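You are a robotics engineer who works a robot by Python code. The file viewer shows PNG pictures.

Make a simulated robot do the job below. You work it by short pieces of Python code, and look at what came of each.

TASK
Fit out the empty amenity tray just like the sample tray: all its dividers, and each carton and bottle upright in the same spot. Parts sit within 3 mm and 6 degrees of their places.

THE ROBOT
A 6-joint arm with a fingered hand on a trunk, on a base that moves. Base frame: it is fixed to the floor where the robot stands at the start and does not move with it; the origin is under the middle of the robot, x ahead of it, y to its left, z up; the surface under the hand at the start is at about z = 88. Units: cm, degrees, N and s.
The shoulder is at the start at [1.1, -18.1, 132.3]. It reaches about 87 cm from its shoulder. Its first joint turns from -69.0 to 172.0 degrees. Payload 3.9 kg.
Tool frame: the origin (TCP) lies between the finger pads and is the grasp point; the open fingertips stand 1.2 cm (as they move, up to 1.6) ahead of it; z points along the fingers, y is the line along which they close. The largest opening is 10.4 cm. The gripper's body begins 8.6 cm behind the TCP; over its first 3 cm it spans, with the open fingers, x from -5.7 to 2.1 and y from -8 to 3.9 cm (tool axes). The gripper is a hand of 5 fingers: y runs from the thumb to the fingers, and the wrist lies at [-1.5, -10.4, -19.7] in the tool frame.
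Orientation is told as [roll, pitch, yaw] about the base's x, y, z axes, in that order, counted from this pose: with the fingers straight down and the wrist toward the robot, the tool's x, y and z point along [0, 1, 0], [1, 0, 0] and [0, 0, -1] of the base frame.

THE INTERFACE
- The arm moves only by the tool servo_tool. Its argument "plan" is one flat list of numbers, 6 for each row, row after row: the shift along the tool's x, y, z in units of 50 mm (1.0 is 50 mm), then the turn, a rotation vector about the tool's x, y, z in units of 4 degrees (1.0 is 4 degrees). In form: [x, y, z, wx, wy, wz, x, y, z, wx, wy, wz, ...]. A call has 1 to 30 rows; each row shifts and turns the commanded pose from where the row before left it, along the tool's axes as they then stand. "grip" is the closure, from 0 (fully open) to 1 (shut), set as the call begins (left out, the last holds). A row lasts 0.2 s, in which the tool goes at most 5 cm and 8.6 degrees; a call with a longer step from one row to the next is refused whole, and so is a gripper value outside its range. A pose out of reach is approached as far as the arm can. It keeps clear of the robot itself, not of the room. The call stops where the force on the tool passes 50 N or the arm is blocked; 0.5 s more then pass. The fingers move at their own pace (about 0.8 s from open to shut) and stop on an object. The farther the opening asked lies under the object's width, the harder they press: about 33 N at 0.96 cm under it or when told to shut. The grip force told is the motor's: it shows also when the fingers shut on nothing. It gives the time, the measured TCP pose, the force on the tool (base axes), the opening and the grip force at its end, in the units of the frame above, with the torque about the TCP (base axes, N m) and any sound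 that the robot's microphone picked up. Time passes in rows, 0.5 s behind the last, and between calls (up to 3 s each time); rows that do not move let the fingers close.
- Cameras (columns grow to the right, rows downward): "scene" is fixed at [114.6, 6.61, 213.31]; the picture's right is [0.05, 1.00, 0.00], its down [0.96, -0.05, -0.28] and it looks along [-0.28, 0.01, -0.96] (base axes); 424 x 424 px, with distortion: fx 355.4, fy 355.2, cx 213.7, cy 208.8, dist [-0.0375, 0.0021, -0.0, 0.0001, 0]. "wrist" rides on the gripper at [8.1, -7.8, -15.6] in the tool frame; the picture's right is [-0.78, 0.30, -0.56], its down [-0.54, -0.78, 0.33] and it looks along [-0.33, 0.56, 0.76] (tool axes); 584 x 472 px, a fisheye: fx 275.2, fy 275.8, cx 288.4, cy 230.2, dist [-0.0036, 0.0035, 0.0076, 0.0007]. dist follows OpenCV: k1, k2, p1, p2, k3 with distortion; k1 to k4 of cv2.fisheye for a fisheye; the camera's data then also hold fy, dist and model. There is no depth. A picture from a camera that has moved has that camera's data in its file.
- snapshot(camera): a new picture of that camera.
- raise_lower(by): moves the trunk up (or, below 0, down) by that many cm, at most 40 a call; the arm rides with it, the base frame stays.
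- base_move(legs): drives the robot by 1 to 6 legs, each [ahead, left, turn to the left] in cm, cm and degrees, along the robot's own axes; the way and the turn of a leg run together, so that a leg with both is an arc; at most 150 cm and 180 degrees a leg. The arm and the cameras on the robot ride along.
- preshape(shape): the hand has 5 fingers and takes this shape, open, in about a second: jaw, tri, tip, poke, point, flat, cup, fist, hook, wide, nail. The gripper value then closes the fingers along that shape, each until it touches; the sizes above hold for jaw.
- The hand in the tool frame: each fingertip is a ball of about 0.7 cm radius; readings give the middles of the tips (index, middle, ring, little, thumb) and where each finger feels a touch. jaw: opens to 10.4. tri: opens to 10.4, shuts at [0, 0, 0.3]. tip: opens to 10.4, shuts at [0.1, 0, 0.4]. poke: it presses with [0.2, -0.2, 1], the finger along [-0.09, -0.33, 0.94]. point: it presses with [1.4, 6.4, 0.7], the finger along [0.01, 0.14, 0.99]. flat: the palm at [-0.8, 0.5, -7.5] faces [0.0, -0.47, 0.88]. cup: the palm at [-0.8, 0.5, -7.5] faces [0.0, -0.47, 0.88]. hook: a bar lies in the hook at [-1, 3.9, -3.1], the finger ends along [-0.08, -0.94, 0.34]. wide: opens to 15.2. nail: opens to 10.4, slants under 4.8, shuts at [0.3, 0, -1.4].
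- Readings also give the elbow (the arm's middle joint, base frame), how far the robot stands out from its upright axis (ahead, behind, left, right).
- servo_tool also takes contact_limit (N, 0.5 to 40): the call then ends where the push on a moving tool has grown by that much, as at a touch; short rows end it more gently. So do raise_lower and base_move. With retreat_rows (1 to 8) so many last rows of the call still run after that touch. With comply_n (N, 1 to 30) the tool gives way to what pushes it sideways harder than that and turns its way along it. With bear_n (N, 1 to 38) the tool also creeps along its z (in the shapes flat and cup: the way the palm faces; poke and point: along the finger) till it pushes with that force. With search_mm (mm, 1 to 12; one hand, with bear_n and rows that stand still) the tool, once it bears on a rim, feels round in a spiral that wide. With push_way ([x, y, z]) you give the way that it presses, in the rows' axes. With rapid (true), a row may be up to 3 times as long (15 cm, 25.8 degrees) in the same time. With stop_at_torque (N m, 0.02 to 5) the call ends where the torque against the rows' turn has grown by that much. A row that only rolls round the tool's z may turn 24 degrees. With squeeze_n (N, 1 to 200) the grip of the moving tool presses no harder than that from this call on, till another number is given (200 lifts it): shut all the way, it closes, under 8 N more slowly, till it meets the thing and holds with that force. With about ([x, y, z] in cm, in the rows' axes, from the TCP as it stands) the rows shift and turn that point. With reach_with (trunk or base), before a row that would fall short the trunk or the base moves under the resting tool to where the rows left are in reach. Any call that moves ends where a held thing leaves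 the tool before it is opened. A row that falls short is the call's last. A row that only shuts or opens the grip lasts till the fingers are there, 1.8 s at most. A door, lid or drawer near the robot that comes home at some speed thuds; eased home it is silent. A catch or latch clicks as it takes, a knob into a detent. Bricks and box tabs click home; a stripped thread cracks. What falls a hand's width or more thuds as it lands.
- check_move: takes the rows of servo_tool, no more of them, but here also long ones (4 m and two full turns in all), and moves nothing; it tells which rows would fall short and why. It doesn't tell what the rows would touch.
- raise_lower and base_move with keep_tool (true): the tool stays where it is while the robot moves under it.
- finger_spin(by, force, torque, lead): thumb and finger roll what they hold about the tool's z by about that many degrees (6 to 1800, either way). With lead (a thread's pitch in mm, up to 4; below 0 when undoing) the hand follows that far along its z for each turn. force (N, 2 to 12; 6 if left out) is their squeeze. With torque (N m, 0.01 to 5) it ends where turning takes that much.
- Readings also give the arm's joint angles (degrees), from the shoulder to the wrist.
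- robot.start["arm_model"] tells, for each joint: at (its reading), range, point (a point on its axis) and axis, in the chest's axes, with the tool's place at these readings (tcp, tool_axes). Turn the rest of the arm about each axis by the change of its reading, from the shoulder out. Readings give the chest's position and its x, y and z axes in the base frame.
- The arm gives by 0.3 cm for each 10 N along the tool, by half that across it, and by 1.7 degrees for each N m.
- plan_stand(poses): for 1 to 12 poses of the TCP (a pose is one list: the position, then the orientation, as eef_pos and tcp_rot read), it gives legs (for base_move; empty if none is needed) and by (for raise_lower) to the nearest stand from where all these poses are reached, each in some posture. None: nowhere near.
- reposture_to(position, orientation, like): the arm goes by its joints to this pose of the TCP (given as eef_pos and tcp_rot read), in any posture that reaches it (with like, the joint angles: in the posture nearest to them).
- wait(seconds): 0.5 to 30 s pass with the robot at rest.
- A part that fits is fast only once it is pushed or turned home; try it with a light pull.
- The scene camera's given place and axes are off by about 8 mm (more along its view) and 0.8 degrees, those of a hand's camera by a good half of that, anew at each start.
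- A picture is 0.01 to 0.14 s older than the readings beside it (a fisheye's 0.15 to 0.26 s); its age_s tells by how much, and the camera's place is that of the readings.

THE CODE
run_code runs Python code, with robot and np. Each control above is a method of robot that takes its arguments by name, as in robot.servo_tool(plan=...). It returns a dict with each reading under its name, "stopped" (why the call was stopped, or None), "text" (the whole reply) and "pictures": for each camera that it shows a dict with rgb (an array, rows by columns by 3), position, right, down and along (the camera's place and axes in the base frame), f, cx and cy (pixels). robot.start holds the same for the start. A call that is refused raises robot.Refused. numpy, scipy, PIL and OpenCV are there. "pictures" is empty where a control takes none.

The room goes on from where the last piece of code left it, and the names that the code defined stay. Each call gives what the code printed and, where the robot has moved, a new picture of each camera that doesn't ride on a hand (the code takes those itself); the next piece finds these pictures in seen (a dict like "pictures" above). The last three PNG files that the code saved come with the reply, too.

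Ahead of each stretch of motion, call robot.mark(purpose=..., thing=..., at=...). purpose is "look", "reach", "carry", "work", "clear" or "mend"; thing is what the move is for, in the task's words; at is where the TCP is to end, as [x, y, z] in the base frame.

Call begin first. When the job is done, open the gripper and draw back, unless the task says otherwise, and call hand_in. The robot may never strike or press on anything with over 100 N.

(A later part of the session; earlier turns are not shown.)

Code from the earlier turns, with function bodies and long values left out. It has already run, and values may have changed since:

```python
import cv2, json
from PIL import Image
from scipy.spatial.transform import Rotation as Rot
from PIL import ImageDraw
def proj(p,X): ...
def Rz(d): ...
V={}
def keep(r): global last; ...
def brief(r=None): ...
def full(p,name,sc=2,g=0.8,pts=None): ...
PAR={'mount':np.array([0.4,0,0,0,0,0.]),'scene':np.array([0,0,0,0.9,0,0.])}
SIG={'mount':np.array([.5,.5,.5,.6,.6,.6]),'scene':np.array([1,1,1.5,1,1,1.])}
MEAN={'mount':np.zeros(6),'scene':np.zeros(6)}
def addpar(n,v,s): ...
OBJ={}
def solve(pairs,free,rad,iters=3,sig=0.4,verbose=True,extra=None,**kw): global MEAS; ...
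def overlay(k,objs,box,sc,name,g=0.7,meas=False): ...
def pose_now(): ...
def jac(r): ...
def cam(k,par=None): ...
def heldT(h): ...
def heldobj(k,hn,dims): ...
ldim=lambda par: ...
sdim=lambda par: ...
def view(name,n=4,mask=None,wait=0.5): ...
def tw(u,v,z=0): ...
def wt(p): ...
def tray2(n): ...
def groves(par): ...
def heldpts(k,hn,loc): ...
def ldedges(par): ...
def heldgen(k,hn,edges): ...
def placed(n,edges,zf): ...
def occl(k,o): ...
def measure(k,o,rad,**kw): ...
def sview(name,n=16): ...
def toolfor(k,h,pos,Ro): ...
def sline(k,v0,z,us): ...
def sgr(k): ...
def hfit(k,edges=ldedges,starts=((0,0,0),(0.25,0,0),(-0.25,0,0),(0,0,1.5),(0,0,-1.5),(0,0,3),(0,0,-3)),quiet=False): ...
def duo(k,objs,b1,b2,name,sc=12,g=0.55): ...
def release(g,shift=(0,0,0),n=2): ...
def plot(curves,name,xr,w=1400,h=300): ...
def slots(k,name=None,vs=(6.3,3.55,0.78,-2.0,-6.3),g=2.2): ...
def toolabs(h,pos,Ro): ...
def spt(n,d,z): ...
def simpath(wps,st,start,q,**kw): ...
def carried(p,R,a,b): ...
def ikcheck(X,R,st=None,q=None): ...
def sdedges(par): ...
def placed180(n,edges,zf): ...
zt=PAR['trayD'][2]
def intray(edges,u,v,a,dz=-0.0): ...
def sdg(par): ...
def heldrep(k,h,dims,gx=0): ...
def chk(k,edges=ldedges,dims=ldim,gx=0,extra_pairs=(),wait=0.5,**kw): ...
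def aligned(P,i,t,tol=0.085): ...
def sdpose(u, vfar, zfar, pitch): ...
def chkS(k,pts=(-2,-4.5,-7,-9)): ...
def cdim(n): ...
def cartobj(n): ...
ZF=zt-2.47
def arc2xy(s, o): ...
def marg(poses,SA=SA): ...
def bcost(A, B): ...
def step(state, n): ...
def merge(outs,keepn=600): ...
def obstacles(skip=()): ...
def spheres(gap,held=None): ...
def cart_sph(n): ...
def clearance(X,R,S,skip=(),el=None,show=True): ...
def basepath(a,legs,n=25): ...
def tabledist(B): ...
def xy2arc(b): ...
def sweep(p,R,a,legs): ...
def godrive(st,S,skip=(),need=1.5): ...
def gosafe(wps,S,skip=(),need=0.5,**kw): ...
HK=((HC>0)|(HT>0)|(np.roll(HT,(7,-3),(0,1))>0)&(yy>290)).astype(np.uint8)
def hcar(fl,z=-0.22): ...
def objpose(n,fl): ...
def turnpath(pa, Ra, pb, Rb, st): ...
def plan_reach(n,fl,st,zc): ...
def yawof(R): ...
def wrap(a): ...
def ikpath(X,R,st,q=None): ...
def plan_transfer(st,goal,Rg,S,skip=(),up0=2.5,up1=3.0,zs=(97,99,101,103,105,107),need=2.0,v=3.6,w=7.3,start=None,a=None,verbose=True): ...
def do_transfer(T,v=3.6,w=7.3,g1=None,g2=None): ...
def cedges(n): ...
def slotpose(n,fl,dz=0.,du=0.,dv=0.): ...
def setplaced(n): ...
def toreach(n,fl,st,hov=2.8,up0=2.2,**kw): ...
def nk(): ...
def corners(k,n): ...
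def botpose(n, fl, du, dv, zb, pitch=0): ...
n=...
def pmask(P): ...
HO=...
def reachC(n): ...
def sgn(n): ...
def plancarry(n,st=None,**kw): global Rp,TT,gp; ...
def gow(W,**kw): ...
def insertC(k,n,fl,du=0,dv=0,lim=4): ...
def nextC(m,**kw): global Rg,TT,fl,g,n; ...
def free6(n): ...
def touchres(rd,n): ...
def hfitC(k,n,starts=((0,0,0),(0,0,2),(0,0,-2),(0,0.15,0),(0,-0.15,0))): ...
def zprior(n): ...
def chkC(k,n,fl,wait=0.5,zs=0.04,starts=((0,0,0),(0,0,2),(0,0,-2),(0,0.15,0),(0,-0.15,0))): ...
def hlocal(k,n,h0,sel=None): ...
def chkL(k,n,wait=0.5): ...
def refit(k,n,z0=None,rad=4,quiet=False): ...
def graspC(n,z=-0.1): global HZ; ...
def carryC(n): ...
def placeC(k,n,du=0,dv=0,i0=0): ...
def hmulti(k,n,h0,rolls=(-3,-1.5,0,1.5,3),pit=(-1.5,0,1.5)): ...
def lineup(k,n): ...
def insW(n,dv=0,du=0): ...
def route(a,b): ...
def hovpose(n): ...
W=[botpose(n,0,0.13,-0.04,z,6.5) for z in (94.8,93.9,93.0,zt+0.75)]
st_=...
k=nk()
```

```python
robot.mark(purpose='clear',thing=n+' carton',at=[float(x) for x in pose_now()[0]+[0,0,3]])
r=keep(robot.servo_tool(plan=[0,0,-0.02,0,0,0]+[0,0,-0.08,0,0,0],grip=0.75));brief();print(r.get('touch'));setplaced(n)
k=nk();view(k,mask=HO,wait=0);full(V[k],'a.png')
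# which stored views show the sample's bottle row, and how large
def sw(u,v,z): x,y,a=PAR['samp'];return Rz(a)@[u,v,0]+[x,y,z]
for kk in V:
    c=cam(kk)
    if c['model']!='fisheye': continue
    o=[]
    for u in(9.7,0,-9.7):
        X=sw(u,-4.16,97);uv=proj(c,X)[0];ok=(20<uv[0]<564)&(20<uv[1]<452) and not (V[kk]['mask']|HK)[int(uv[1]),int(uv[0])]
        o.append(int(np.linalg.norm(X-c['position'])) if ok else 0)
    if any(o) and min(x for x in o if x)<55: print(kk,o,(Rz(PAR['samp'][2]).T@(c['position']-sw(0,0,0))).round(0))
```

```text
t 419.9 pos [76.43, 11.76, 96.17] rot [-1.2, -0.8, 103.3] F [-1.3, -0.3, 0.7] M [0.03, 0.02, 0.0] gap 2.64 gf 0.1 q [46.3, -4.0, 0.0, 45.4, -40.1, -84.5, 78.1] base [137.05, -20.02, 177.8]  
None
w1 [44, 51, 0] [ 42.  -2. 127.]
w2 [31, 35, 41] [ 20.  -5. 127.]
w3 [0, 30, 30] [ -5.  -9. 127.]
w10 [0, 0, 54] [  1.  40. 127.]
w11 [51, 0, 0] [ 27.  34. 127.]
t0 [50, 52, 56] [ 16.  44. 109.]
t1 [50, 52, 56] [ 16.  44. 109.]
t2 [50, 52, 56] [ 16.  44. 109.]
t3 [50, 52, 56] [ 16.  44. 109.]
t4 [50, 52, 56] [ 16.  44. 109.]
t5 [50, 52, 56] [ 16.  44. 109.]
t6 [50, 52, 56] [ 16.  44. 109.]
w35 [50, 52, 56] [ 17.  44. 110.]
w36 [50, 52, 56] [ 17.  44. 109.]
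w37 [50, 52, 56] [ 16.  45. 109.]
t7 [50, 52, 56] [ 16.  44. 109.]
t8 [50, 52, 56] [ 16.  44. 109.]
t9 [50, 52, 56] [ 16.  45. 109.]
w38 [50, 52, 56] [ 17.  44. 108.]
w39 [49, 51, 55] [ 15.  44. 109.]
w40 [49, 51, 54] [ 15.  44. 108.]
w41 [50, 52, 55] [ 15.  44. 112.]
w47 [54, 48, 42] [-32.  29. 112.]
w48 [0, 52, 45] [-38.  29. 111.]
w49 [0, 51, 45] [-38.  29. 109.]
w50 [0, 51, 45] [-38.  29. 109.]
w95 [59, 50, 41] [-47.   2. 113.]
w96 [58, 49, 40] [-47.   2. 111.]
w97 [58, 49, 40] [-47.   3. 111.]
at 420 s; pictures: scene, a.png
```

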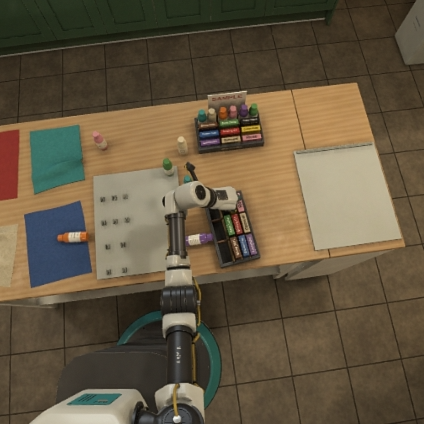

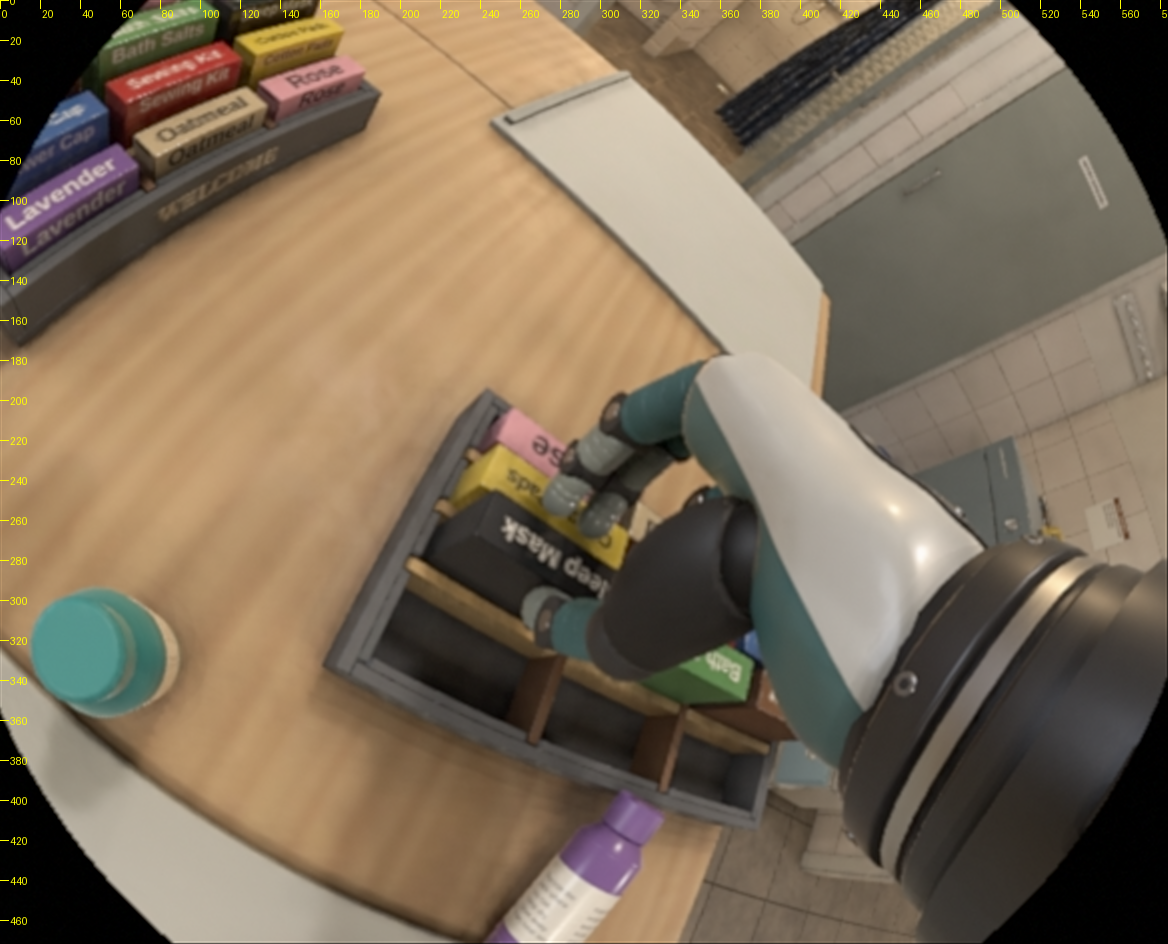

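```python
BP={'purple':(87,2,90.2),'orange':(84.3,-42.3,90),'teal':(67.3,-0.3,93.5),'green':(60,-7.7,94),'cream':(51.5,-2,93.5),'pink':(48,-33,93.5)}
def goodviews(X,ext=((0,0,0),),maxd=60):
    o=[]
    for kk in V:
        if not kk.startswith('w'): continue
        c=cam(kk);ok=True
        for e in ext:
            uv=proj(c,np.array(X)+e)[0]
            ok&=bool((5<uv[0]<579)&(5<uv[1]<467)) and not (V[kk]['mask']|HK)[int(uv[1]),int(uv[0])]
        d=np.linalg.norm(X-c['position'])
        if ok and d<maxd: o.append((int(d),kk,(c['position']-X).round(0).astype(int).tolist()))
    return sorted(o)
for b_,X in BP.items():
    ext=((0,4,0),(0,-4,0)) if b_ in('purple','orange') else ((0,0,5),(0,0,-4))
    print(b_,goodviews(np.array(X),ext)[:22])
```

```text
purple [(17, 'w38', [4, 0, 18]), (17, 'w40', [3, 2, 17]), (19, 'w36', [4, 0, 19]), (19, 'w37', [4, 1, 19]), (19, 'w39', [3, 2, 19]), (20, 'w35', [4, 0, 20]), (21, 'w41', [3, 2, 21]), (21, 'w45', [12, 2, 18]), (22, 'w44', [12, 2, 19]), (23, 'w104', [-9, 3, 22]), (23, 'w43', [11, 2, 20]), (23, 'w46', [11, 2, 21]), (24, 'w105', [-10, 3, 22]), (25, 'w101', [-11, 2, 23]), (25, 'w102', [-11, 2, 23]), (25, 'w103', [-12, 2, 22]), (26, 'w100', [-11, 2, 23]), (26, 'w32', [2, 20, 17]), (26, 'w99', [-11, 2, 24]), (27, 'w25', [3, 22, 17]), (27, 'w26', [3, 22, 17]), (27, 'w27', [3, 22, 17])]
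orange [(19, 'w42', [-3, 3, 19]), (24, 'w13', [-2, 18, 17]), (28, 'w12', [-2, 18, 21]), (29, 'w22', [-2, 22, 20]), (33, 'w28', [-2, 27, 20]), (50, 'w11', [-3, 34, 37]), (54, 'w1', [-37, 16, 37]), (58, 'w0', [-45, 17, 33])]
teal [(18, 'w111', [3, 2, 18]), (18, 'w112', [3, 2, 18]), (19, 'w58', [2, 4, 18]), (19, 'w61', [5, 5, 18]), (20, 'w110', [1, 2, 20]), (20, 'w57', [2, 5, 20]), (20, 'w59', [4, 5, 19]), (23, 'w109', [1, 2, 23]), (27, 'w38', [24, 3, 14]), (27, 'w40', [23, 5, 14]), (28, 'w35', [24, 3, 17]), (28, 'w36', [24, 3, 16]), (28, 'w37', [24, 3, 16]), (28, 'w39', [23, 5, 16]), (29, 'w41', [23, 5, 18]), (34, 'w45', [31, 4, 15]), (35, 'w43', [31, 4, 17]), (35, 'w44', [31, 4, 16]), (35, 'w46', [31, 4, 17]), (37, 'w11', [14, -8, 34]), (47, 'w0', [-28, -25, 29]), (47, 'w1', [-20, -26, 33])]
green [(35, 'w38', [31, 10, 14]), (35, 'w39', [30, 12, 15]), (35, 'w40', [30, 12, 14]), (36, 'w35', [31, 10, 16]), (36, 'w36', [31, 10, 15]), (36, 'w37', [31, 10, 15]), (37, 'w41', [30, 12, 18]), (39, 'w0', [-21, -18, 29]), (40, 'w1', [-13, -19, 33]), (42, 'w45', [39, 12, 14]), (43, 'w43', [38, 12, 16]), (43, 'w44', [39, 12, 15]), (43, 'w46', [38, 11, 17])]
cream [(34, 'w2', [-9, -2, 33]), (39, 'w0', [-12, -24, 29]), (41, 'w1', [-4, -25, 33]), (41, 'w40', [39, 6, 14]), (42, 'w35', [39, 4, 17]), (42, 'w36', [40, 4, 16]), (42, 'w37', [40, 5, 16]), (42, 'w38', [39, 4, 14]), (42, 'w39', [39, 6, 16]), (43, 'w41', [39, 6, 18]), (45, 'w11', [30, -7, 34]), (49, 'w45', [47, 6, 15]), (50, 'w43', [47, 6, 17]), (50, 'w44', [47, 6, 16]), (50, 'w46', [47, 6, 17]), (58, 'w47', [20, 52, 18])]
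pink [(31, 'w0', [-9, 7, 29]), (33, 'w1', [-1, 6, 33])]
at 420 s; pictures: none, as the robot has not moved
```

```python
def persp(k,X,fov_cm=14,N=400,up=(0,0,1),g=0.7,draw=None):
    # a pinhole picture aimed at X, cut from the fisheye
    c=cam(k);z=np.array(X,float)-c['position'];d=np.linalg.norm(z);z/=d;y=-np.array(up,float);y-=z*(y@z);y/=np.linalg.norm(y);x=np.cross(y,z)
    a=(np.arange(N)-N/2+.5)/N*fov_cm;A,B=np.meshgrid(a,a);P=np.array(X)+A.reshape(-1,1)*x+B.reshape(-1,1)*y
    uv=proj(c,P).astype(np.float32);im=(255*(V[k]['rgb']/255.)**g).astype(np.float32)
    o=cv2.remap(im,uv[:,0].reshape(N,N),uv[:,1].reshape(N,N),cv2.INTER_CUBIC);I=Image.fromarray(np.clip(o,0,255).astype(np.uint8));D=ImageDraw.Draw(I);D.text((4,4),k,fill='red')
    if draw is not None:
        for e in draw:
            q=e-c['position'];t=d/(q@z);D.line([tuple(p) for p in np.c_[q@x*t,q@y*t]/fov_cm*N+N/2-.5],fill=(0,255,255))
    return I
def sheet(ims,name,nc=4):
    w,h=ims[0].size;I=Image.new('RGB',(w*nc,h*((len(ims)+nc-1)//nc)))
    for i,m in enumerate(ims): I.paste(m,(w*(i%nc),h*(i//nc)))
    I.save(name)
sheet([persp(k,BP['purple'],up=(0,1,0)) for k in['w38','w45','w104','w32']]+[persp(k,BP['orange'],up=(0,-1,0)) for k in['w42','w13','w28','w1']]+[persp(k,BP['teal']) for k in['w38','w45','w11','w1']],'a.png')
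sheet([persp(k,BP['green']) for k in['w38','w45','w0','w1']]+[persp(k,BP['cream']) for k in['w40','w47','w0','w1']]+[persp(k,BP['pink']) for k in['w0','w1']]+[persp('w1',sw(9.7,-4.16,94)),persp('w96',sw(-9.7,-4.16,94))],'b.png')
```

```text
at 420 s; pictures: a.png, b.png
```

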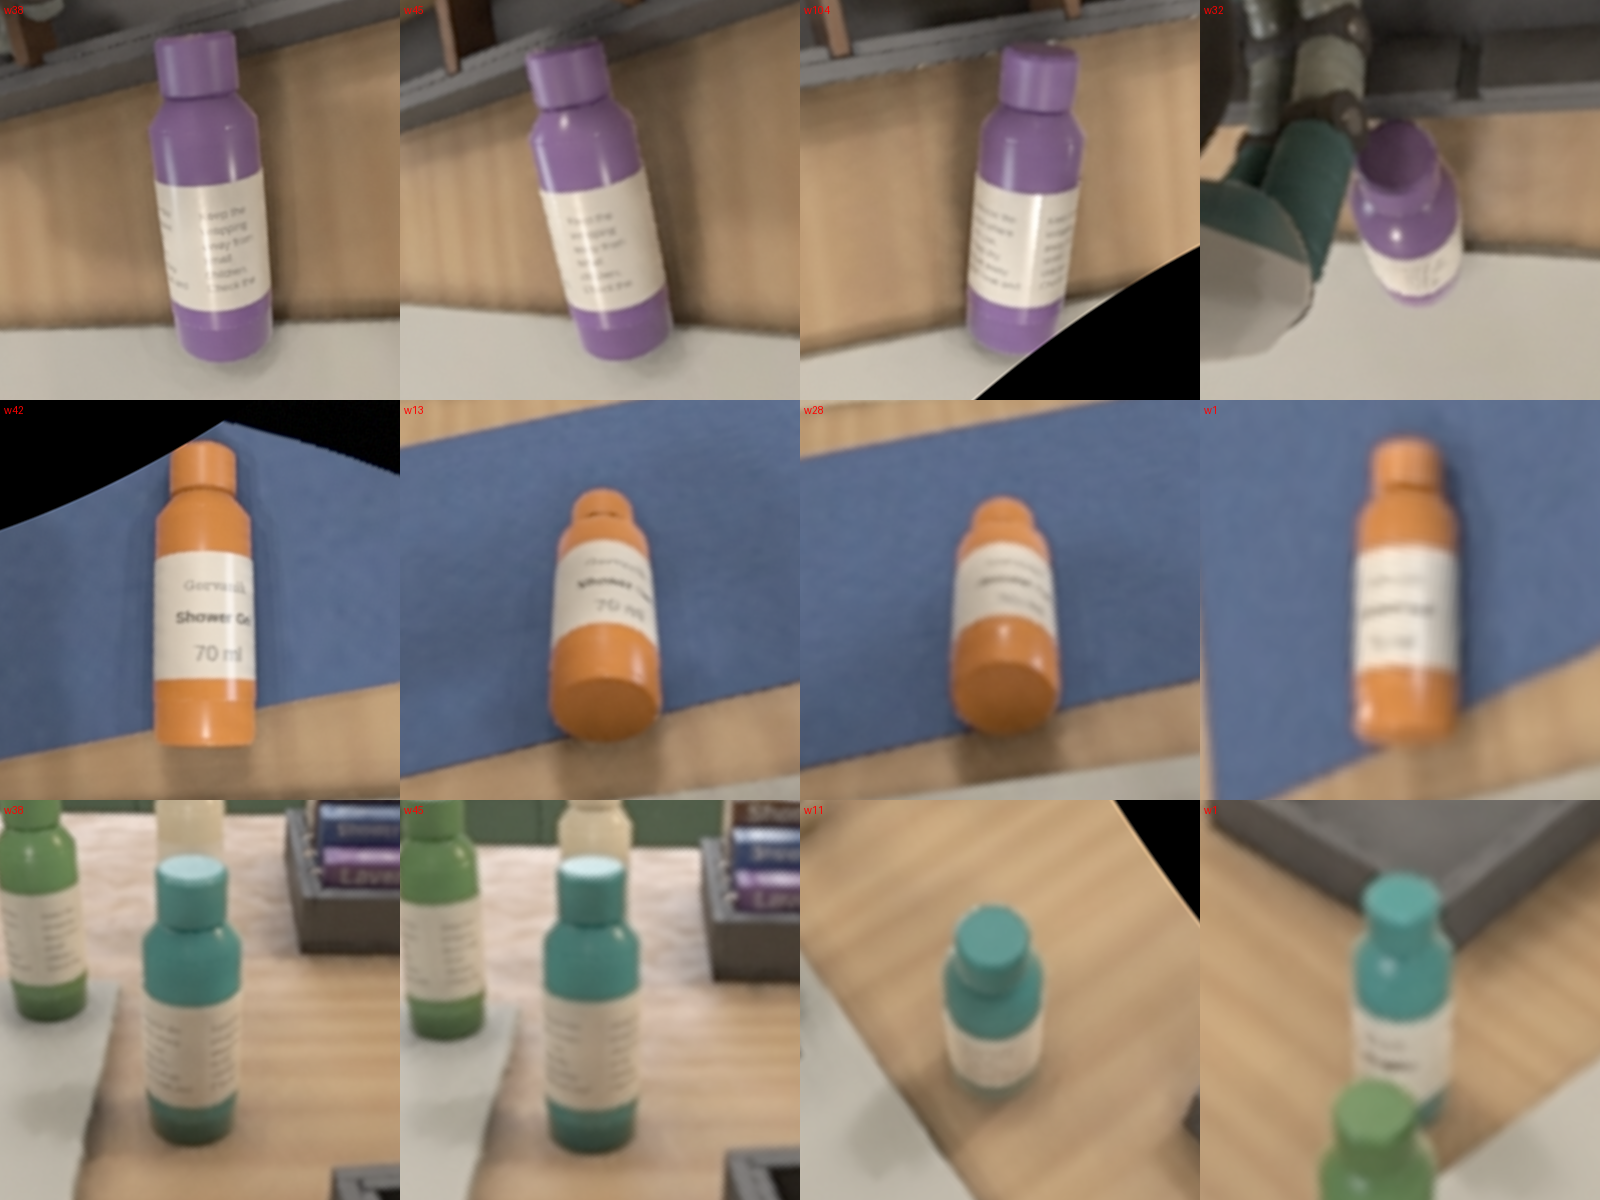

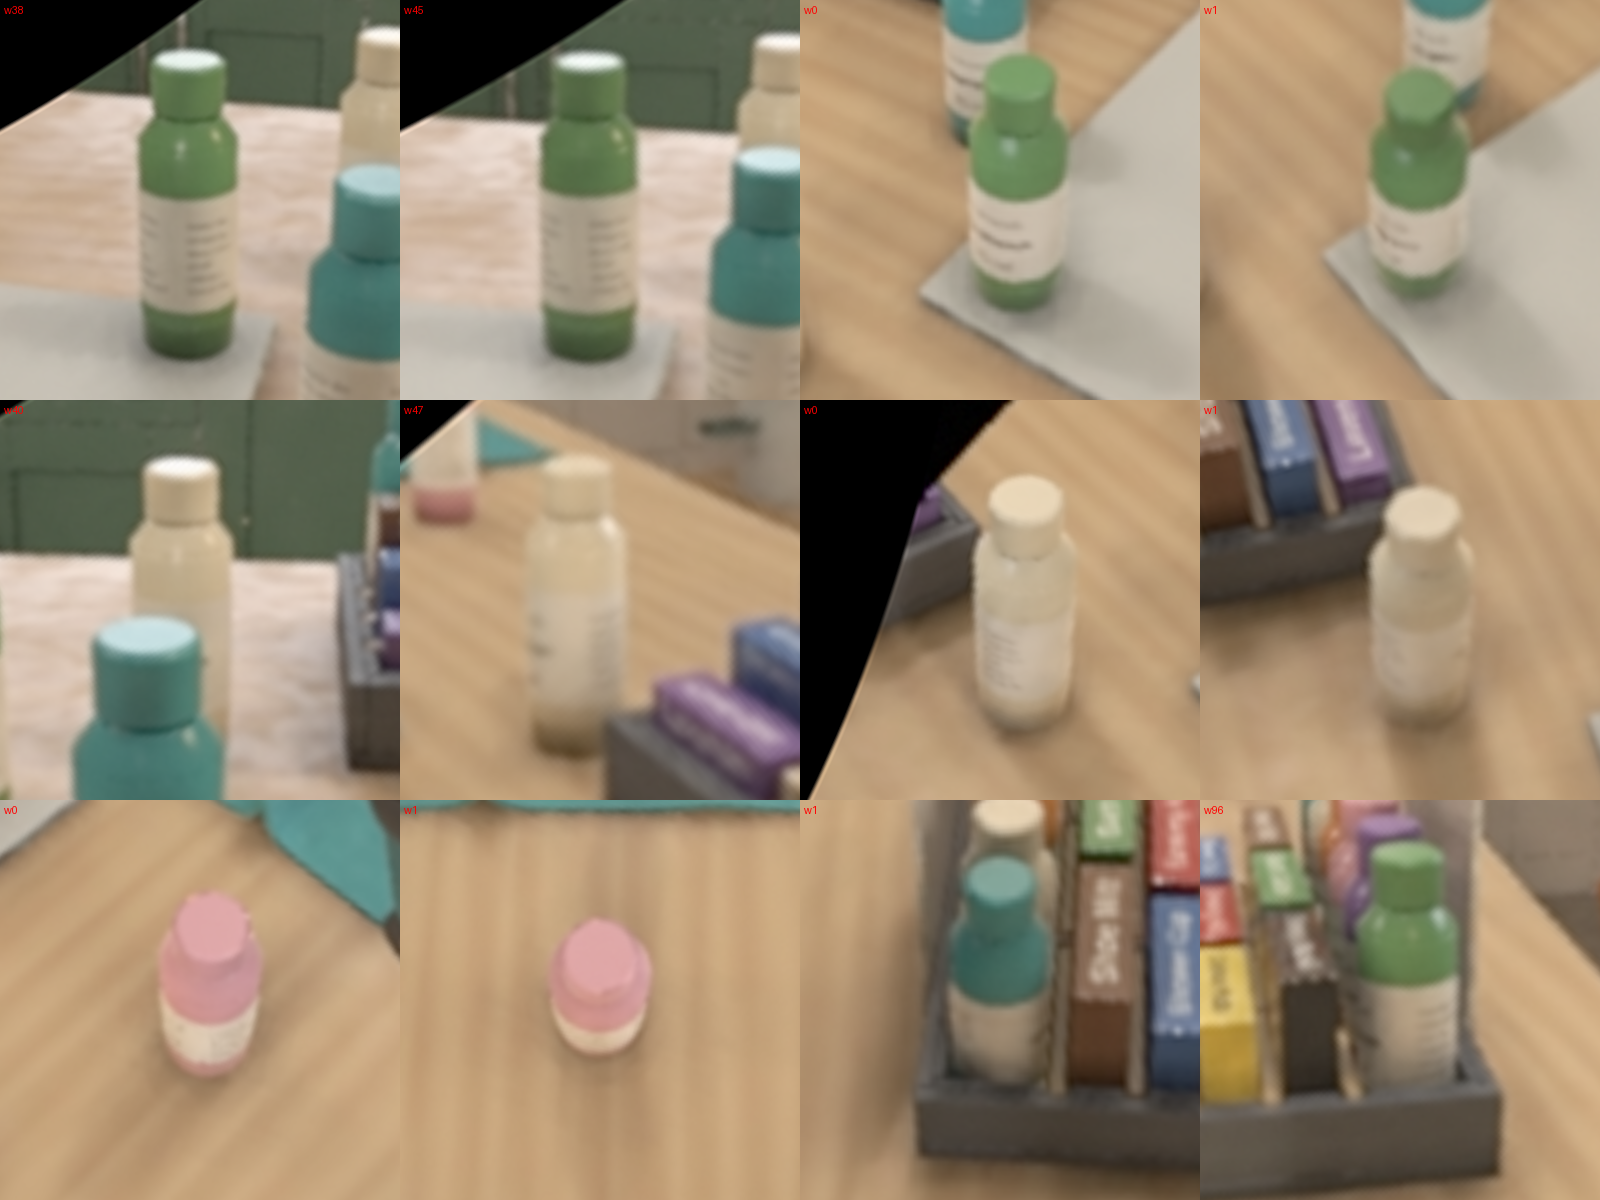

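```python
addpar('BD',[1.72,1.15,10.6,8.85,7.9,2.3,6.8],[.1,.1,.3,.3,.3,.3,.3])  # R, Rcap, H, cap bottom, shoulder, label bottom, label top
def bot_edges(c,p,Rb,D,ns=16):
    R,Rc,H,Hc,Hs,l0,l1=D;ax=Rb[:,2];E=[];N=[]
    q=c-p;qr=q-ax*(q@ax);dr=np.linalg.norm(qr);e1=qr/dr;e2=np.cross(ax,e1)
    for r,z0,z1 in((R,l0+.1,l1-.1),(R,l1+.1,Hs-.1),(Rc,Hc+.2,H-.25),(R,0.35,l0-.1)):
        ca=min(r/dr,0.999);sa=np.sqrt(1-ca*ca)
        for s in(1,-1):
            o=p+r*(ca*e1+s*sa*e2);E.append([o+z0*ax,o+z1*ax]);d=c-o-ax*(z0+z1)/2;d/=np.linalg.norm(d)
            N.append([d,d] if dr>r*1.3 else [-d,-d])
    an=np.arange(ns+1)*2*np.pi/ns;rad=np.cos(an)[:,None]*e1+np.sin(an)[:,None]*e2;mid=rad[1:]+rad[:-1];mid/=np.linalg.norm(mid,axis=1)[:,None]
    for r,z,kind in((Rc-0.05,H-0.05,1),(R,l0,0),(R,l1,0),(R-0.08,0.05,-1),(Rc,Hc,0)):
        P=p+z*ax+rad*r*1.013
        for i in range(ns):
            E.append([P[i],P[i+1]]);d=c-P[i];d/=np.linalg.norm(d)
            if kind==0: v_=mid[i]@d>0.25
            elif kind==1: v_=(mid[i]@d)*(ax@d)<-0.02 if abs(ax@d)>0.05 else False
            else: v_=(mid[i]@d)*(-ax@d)<-0.02 if abs(ax@d)>0.05 else False
            N.append([d,d] if v_ else [-d,-d])
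    return np.array(E),np.array(N)
BO={}
def bpose(n,par=None):
    p=(par or PAR)['b_'+n];return p[:3],BO[n]@Rot.from_rotvec(np.radians([p[3],p[4],0])).as_matrix()
def bobj(k,n):
    key='b_%s_%s'%(n,k);OBJ[key]=lambda par:bot_edges(cam(k,par)['position'],*bpose(n,par),par['BD']);return (k,key)
def lyingR(yaw,el=0):
    ax=Rz(yaw)@[np.cos(np.radians(el)),0,np.sin(np.radians(el))];y=np.cross([0,0,1.],ax);y/=np.linalg.norm(y);return np.c_[np.cross(y,ax),y,ax]
def bdraw(k,n):
    E,N=OBJ[bobj(k,n)[1]](PAR);c=cam(k)['position'];return [e for e,nn in zip(E,N) if nn[0]@(c-e[0])>0]
BO['orange']=lyingR(-90);addpar('b_orange',[84.3,-37.1,90,0,0],[1,1,.5,8,5])
BO['purple']=lyingR(95,5);addpar('b_purple',[87.6,-3.2,90.2,0,0],[1,1,.8,8,8])
for b_ in['teal','green','cream','pink']:
    BO[b_]=np.eye(3);addpar('b_'+b_,[*BP[b_][:2],88.8 if b_=='green' else 88.17,0,0],[1,1,.15,.3,.3])
VW={'purple':['w38','w45','w104','w32'],'orange':['w42','w13','w28','w12'],'teal':['w38','w45','w11','w112'],'green':['w38','w45','w0','w1'],'cream':['w40','w47','w0','w1'],'pink':['w0','w1','s47']}
def bsheet(names,name):
    ims=[]
    for b_ in names:
        p,R=bpose(b_);ims+=[persp(k,p+R[:,2]*5.3,up=R[:,2] if b_ in('purple','orange') else(0,0,1),draw=bdraw(k,b_)) for k in (VW[b_]+['s47'])[:4]]
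    sheet(ims,name)
bsheet(['purple','orange','teal'],'a.png');bsheet(['green','cream','pink'],'b.png')
```

```text
at 420 s; pictures: a.png, b.png
```

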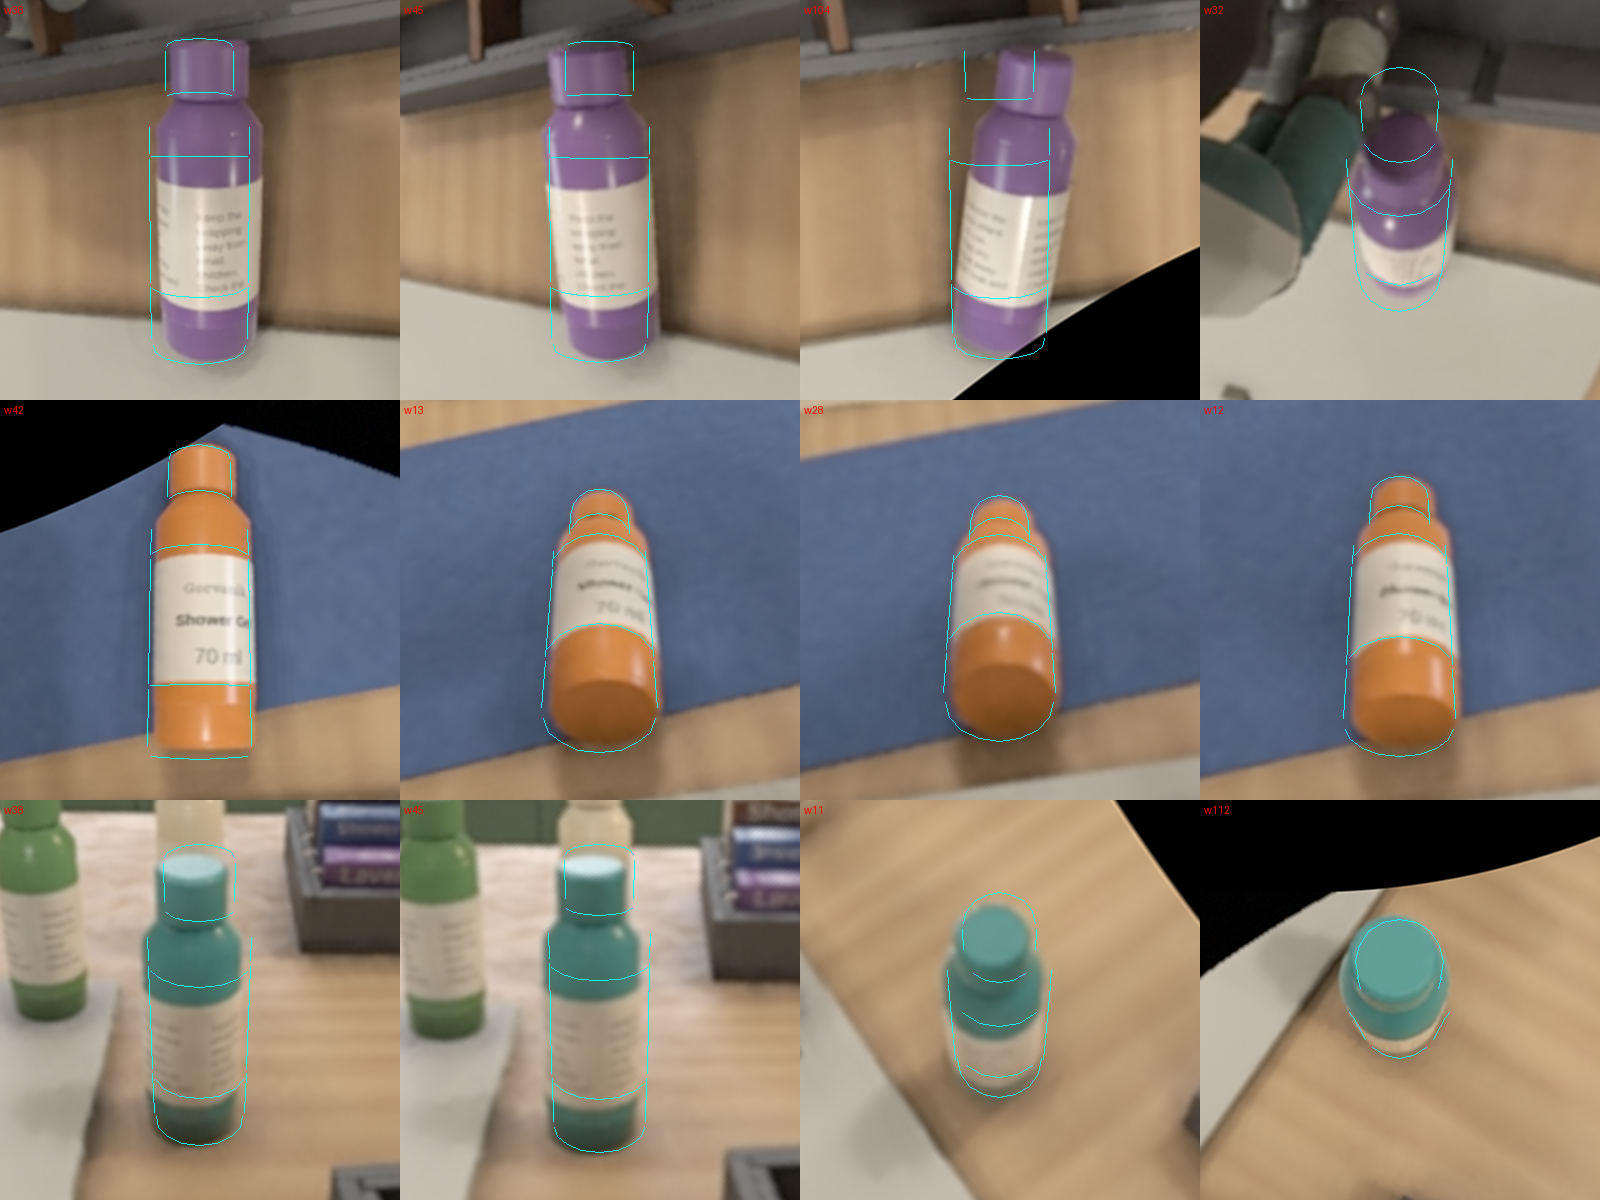

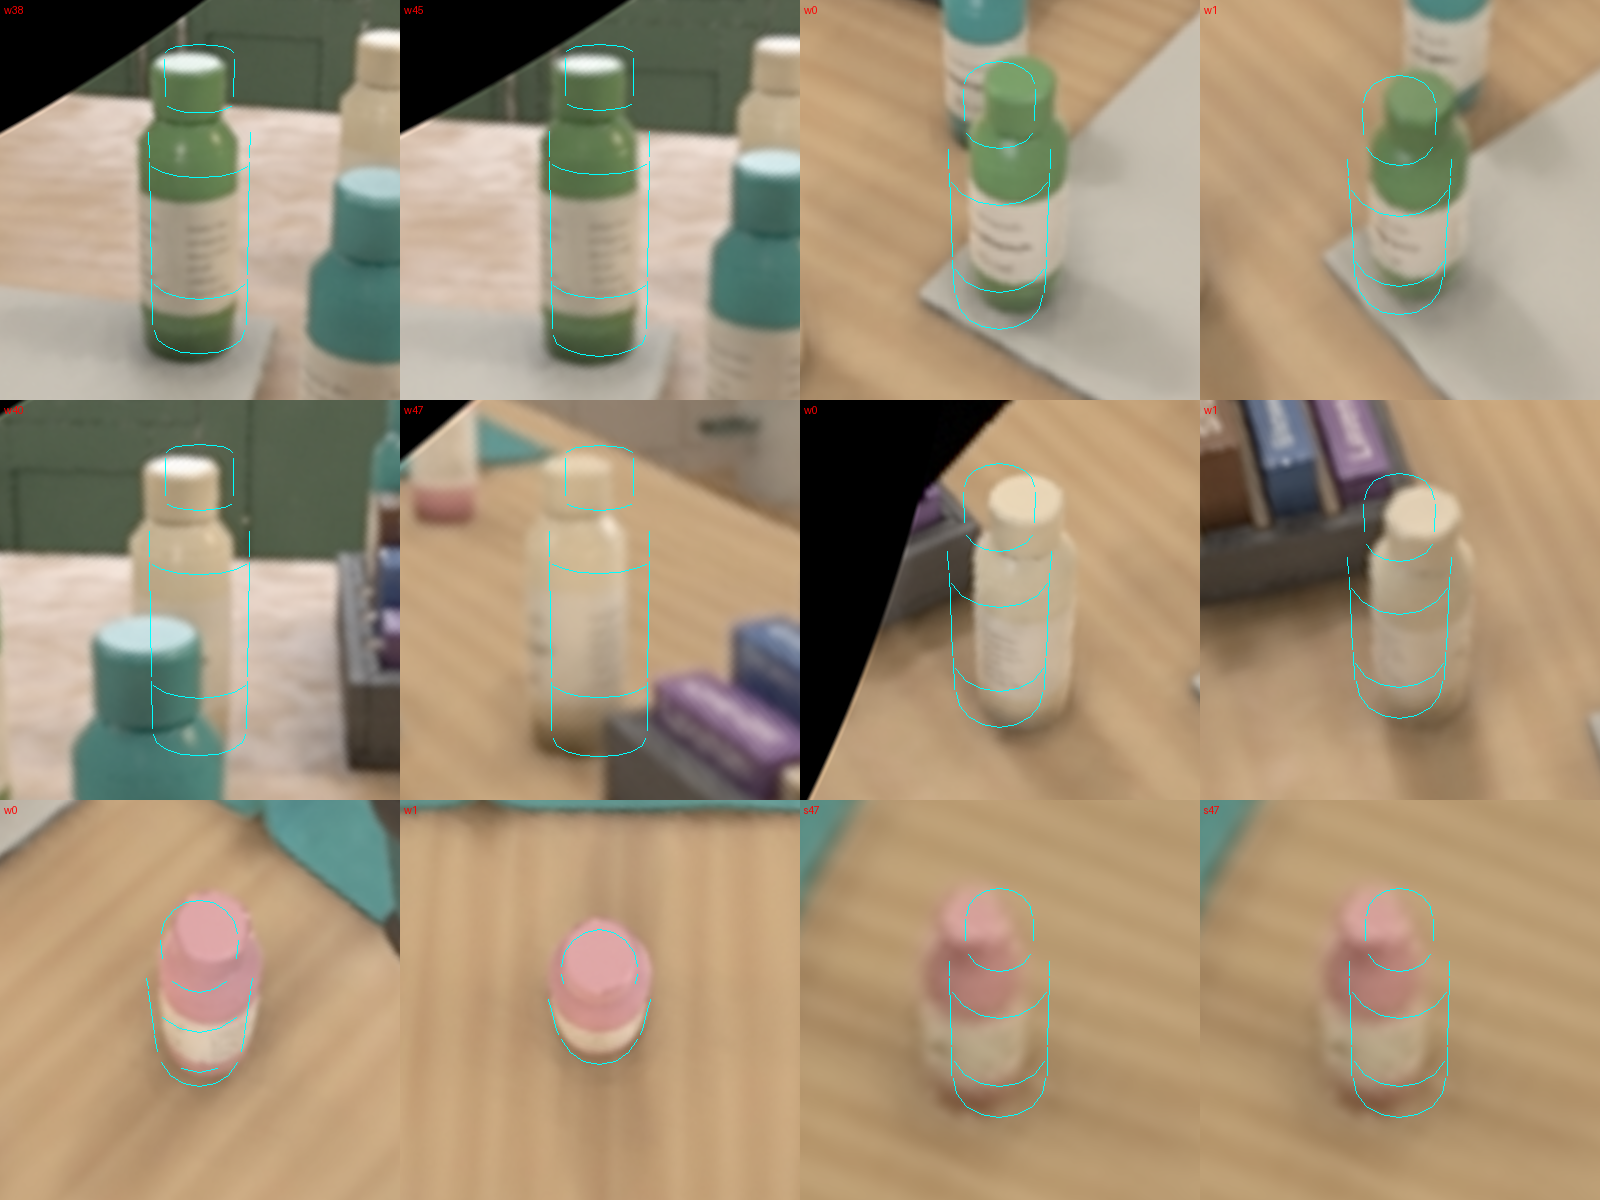

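```python
addpar('BD',[1.70,1.17,10.3,8.55,7.7,1.9,6.3],[.1,.1,.3,.3,.05,.3,.3])
PAR['b_orange'][:3]=[84.15,-37.45,90.0];PAR['b_teal'][:2]=[67.3,-0.55];PAR['b_green'][:2]=[60.5,-7.95];PAR['b_cream'][:2]=[52.2,-2.55];PAR['b_pink'][:2]=[47.9,-33.6]
BO['purple']=lyingR(96,17);PAR['b_purple'][:]=[87.8,-3.0,90.2,0,0];SIG['b_purple'][:]=[1,1,1,15,15]
for b_ in BO: MEAN['b_'+b_]=PAR['b_'+b_].copy()
occs={k:V[k].pop('occ') for k in V if 'occ' in V[k]}
for b_ in BO:
    prs=[bobj(k,b_) for k in VW[b_]]
    for rad in(7,4,2): solve(prs,['b_'+b_],rad,iters=2,step=3,endm=0.5,verbose=rad==2,sig=0.4*max(1,rad/2))
bsheet(['purple','orange','teal'],'a.png');bsheet(['green','cream','pink'],'b.png')
```

```text
n 411 mad px 0.52
  b_orange [ 84.13 -37.36  90.07  -0.45   1.26] +- [0.01 0.01 0.03 0.12 0.22]
n 424 mad px 0.61
  b_purple [87.71 -2.83 89.48  3.55 -1.49] +- [0.01 0.01 0.02 0.1  0.17]
n 332 mad px 0.41
  b_teal [67.26 -0.59 88.07  0.1   0.05] +- [0.02 0.02 0.01 0.11 0.13]
n 361 mad px 0.40
  b_green [60.86 -7.81 88.9   0.04 -0.16] +- [0.02 0.02 0.01 0.17 0.19]
n 299 mad px 0.45
  b_cream [52.18 -2.51 88.07 -0.32  0.14] +- [0.03 0.03 0.02 0.21 0.19]
n 112 mad px 0.45
  b_pink [ 48.14 -33.49  88.22   0.01  -0.15] +- [0.03 0.03 0.08 0.21 0.21]
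at 420 s; pictures: a.png, b.png
```

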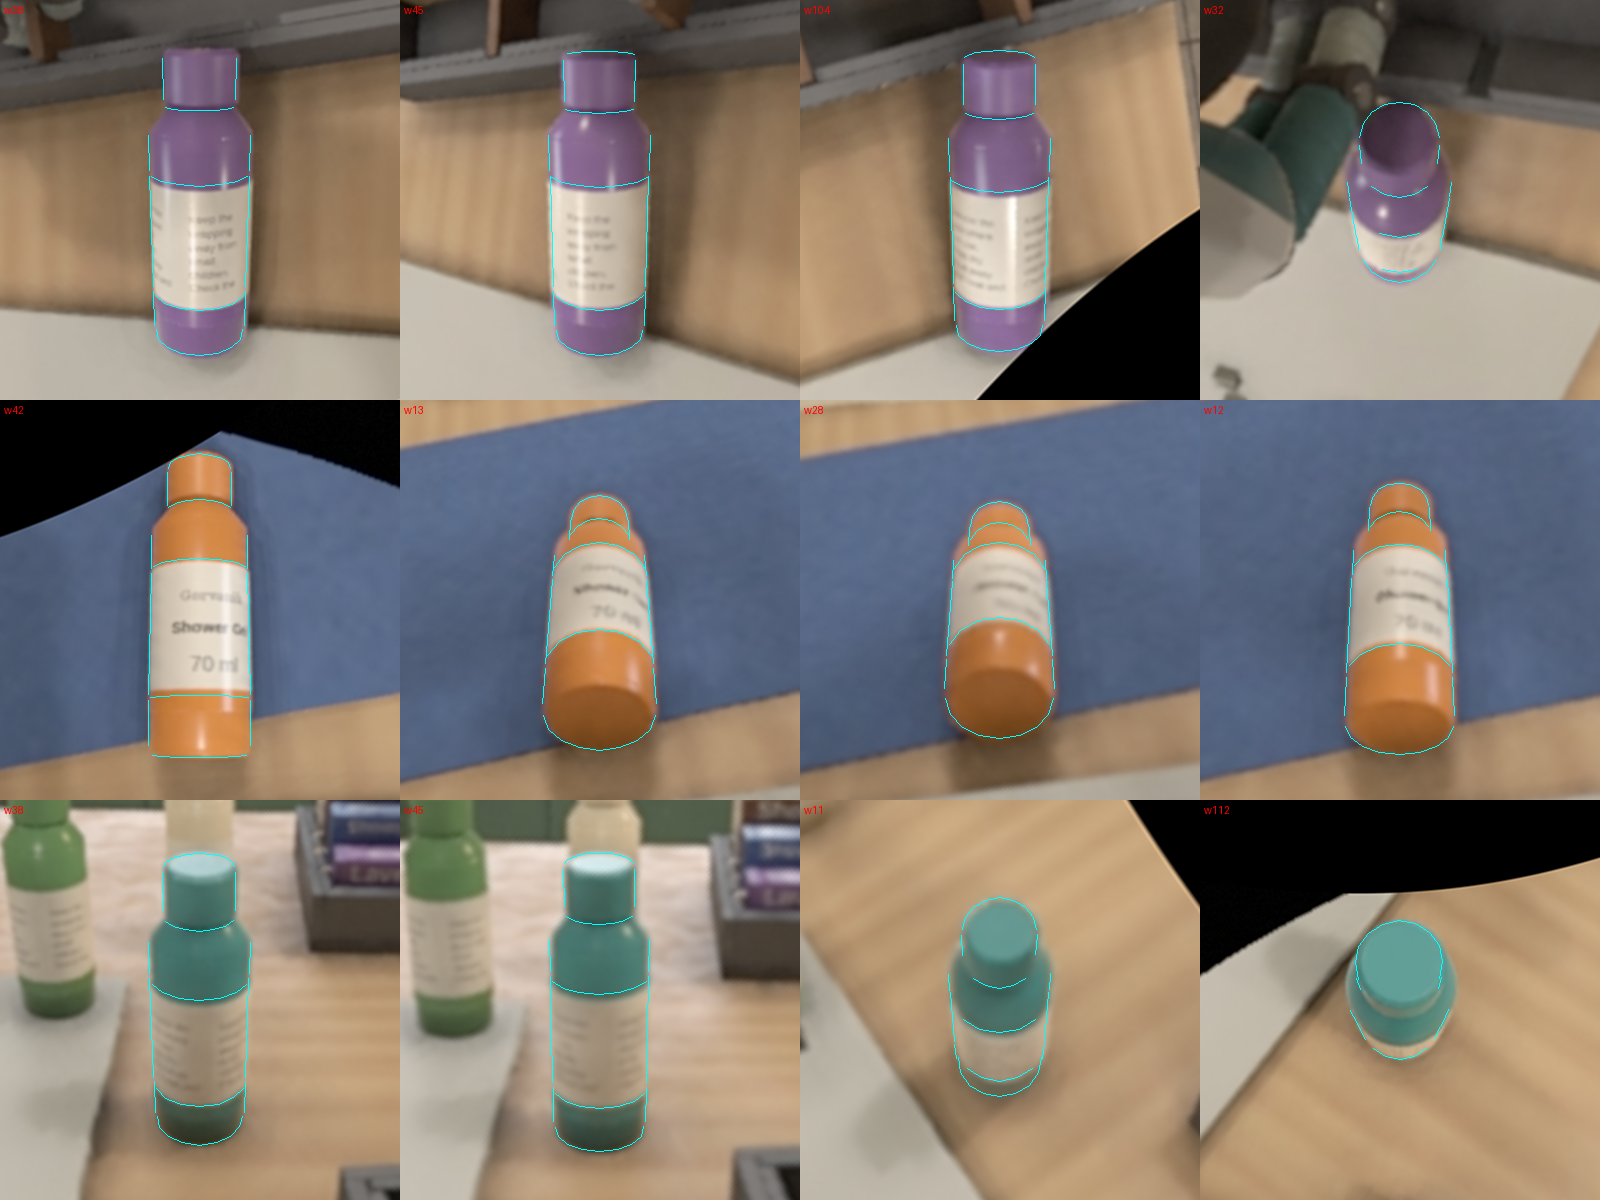

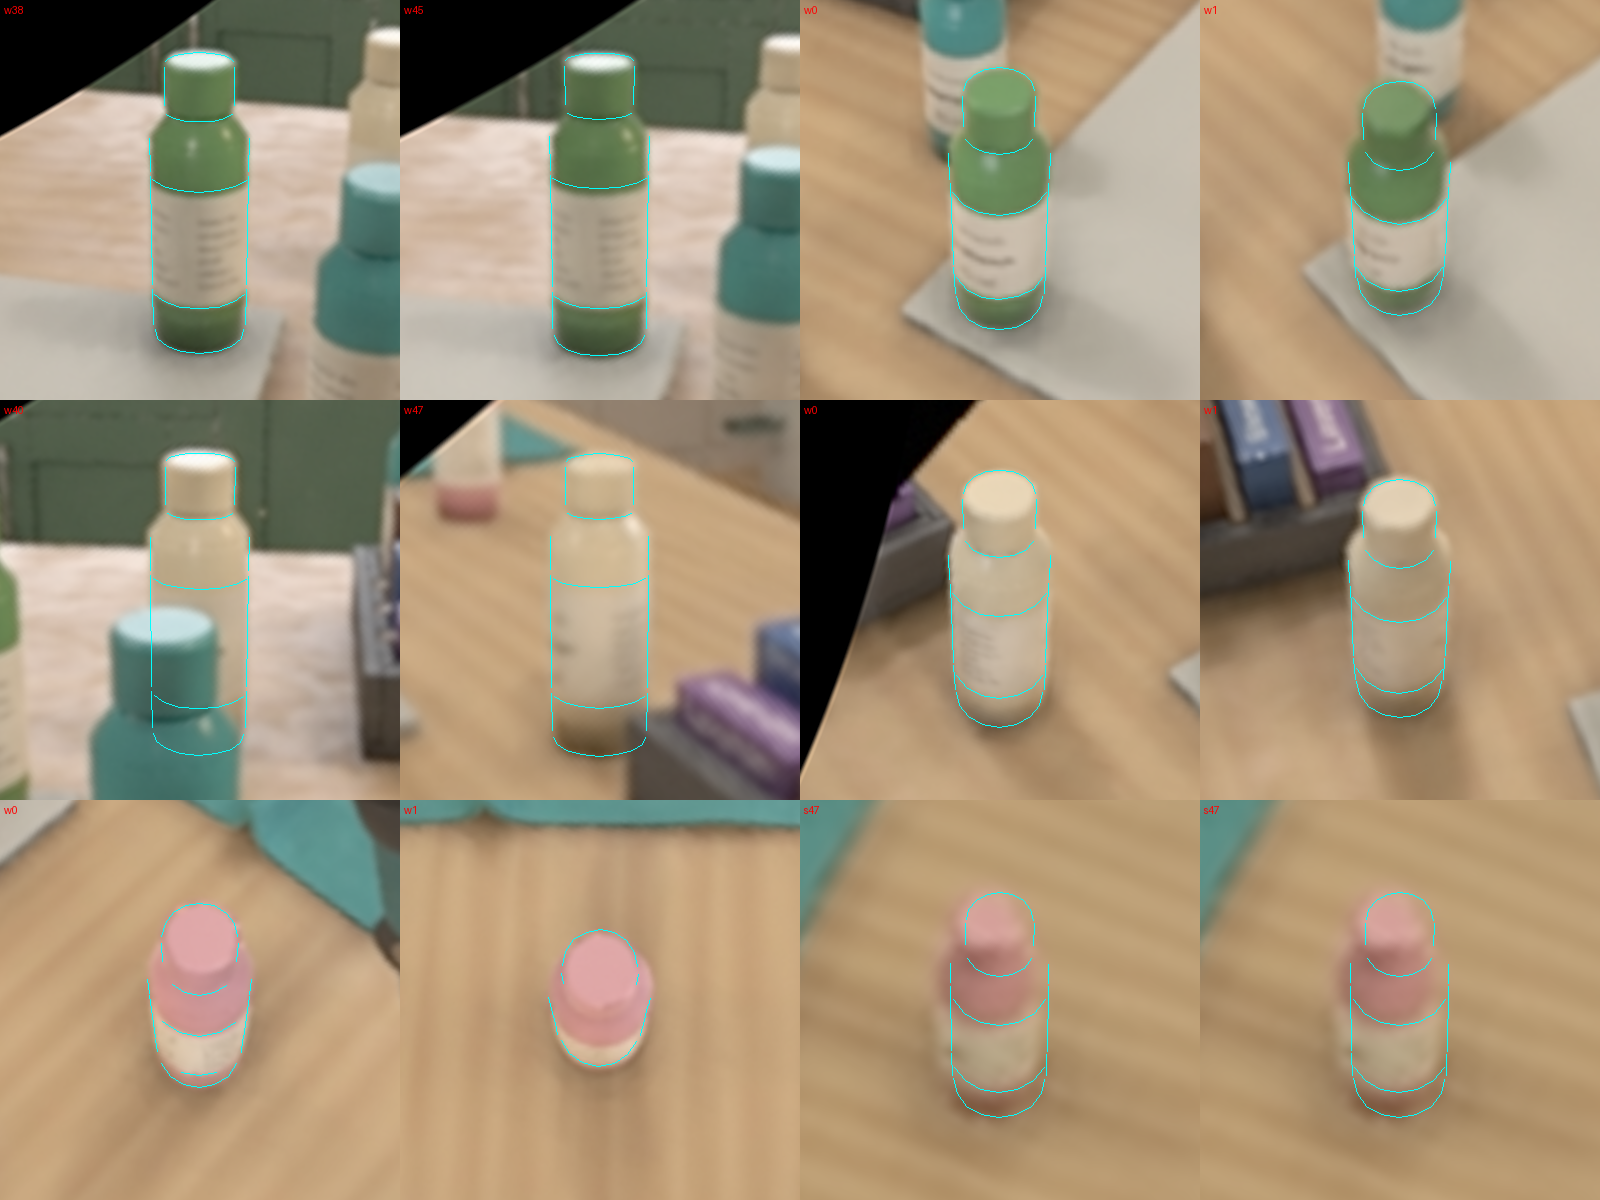

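```python
VW['purple']=['w38','w45','w104','w32','w111','w101','w41','w27']
prs=[bobj(k,b_) for b_ in('purple','orange','teal','green') for k in VW[b_] if k not in('w0','w1')]
for rad in(3,2,1.5): res=solve(prs,['BD','b_purple','b_orange','b_teal','b_green'],rad,iters=2,step=3,endm=0.5,verbose=rad==1.5)
print({k:round(float(np.median(np.abs(r))),2) for k,r in res.items()})
for b_ in('purple','orange'):
    p,R=bpose(b_);print(b_,'base',p,'top',p+R[:,2]*PAR['BD'][2],'axis',R[:,2],'el',np.degrees(np.arcsin(R[2,2])),'top in tray',wt(p+R[:,2]*PAR['BD'][2]))
p,R=bpose('purple')
sheet([persp(k,p+R[:,2]*5.3,up=R[:,2],draw=bdraw(k,'purple')) for k in VW['purple']]+[persp(k,p+R[:,2]*5.3,fov_cm=18) for k in ['w1','w11','w33','w19']],'a.png')
```

```text
n 1732 mad px 0.33
  BD [ 1.74  1.19 10.31  8.47  7.7   1.96  6.12] +- [0.   0.01 0.02 0.01 0.05 0.01 0.01]
  b_purple [87.78 -2.83 89.57  3.19 -0.93] +- [0.01 0.01 0.02 0.08 0.13]
  b_orange [ 84.15 -37.52  89.87  -0.41   0.62] +- [0.01 0.02 0.03 0.1  0.2 ]
  b_teal [67.25 -0.55 88.08  0.21 -0.02] +- [0.02 0.02 0.02 0.12 0.14]
  b_green [60.77 -7.86 88.88  0.07 -0.06] +- [0.09 0.04 0.05 0.22 0.27]
{('w38', 'b_purple_w38'): 0.29, ('w45', 'b_purple_w45'): 0.43, ('w104', 'b_purple_w104'): 0.21, ('w32', 'b_purple_w32'): 0.58, ('w111', 'b_purple_w111'): 0.33, ('w101', 'b_purple_w101'): 0.88, ('w41', 'b_purple_w41'): 0.22, ('w27', 'b_purple_w27'): 0.8, ('w42', 'b_orange_w42'): 0.2, ('w13', 'b_orange_w13'): 0.29, ('w28', 'b_orange_w28'): 0.25, ('w12', 'b_orange_w12'): 0.45, ('w38', 'b_teal_w38'): 0.33, ('w45', 'b_teal_w45'): 0.28, ('w11', 'b_teal_w11'): 0.48, ('w112', 'b_teal_w112'): 0.57, ('w38', 'b_green_w38'): 0.42, ('w45', 'b_green_w45'): 0.36}
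purple base [87.77 -2.83 89.57] top [87.32  6.97 92.74] axis [-0.04  0.95  0.31] el 17.9027442416385 top in tray [ 1.89 -7.29 92.74]
orange base [ 84.15 -37.52  89.87] top [ 84.22 -47.83  89.76] axis [ 0.01 -1.   -0.01] el -0.6159351482151996 top in tray [-12.15 -60.35  89.76]
at 420 s; pictures: a.png
```

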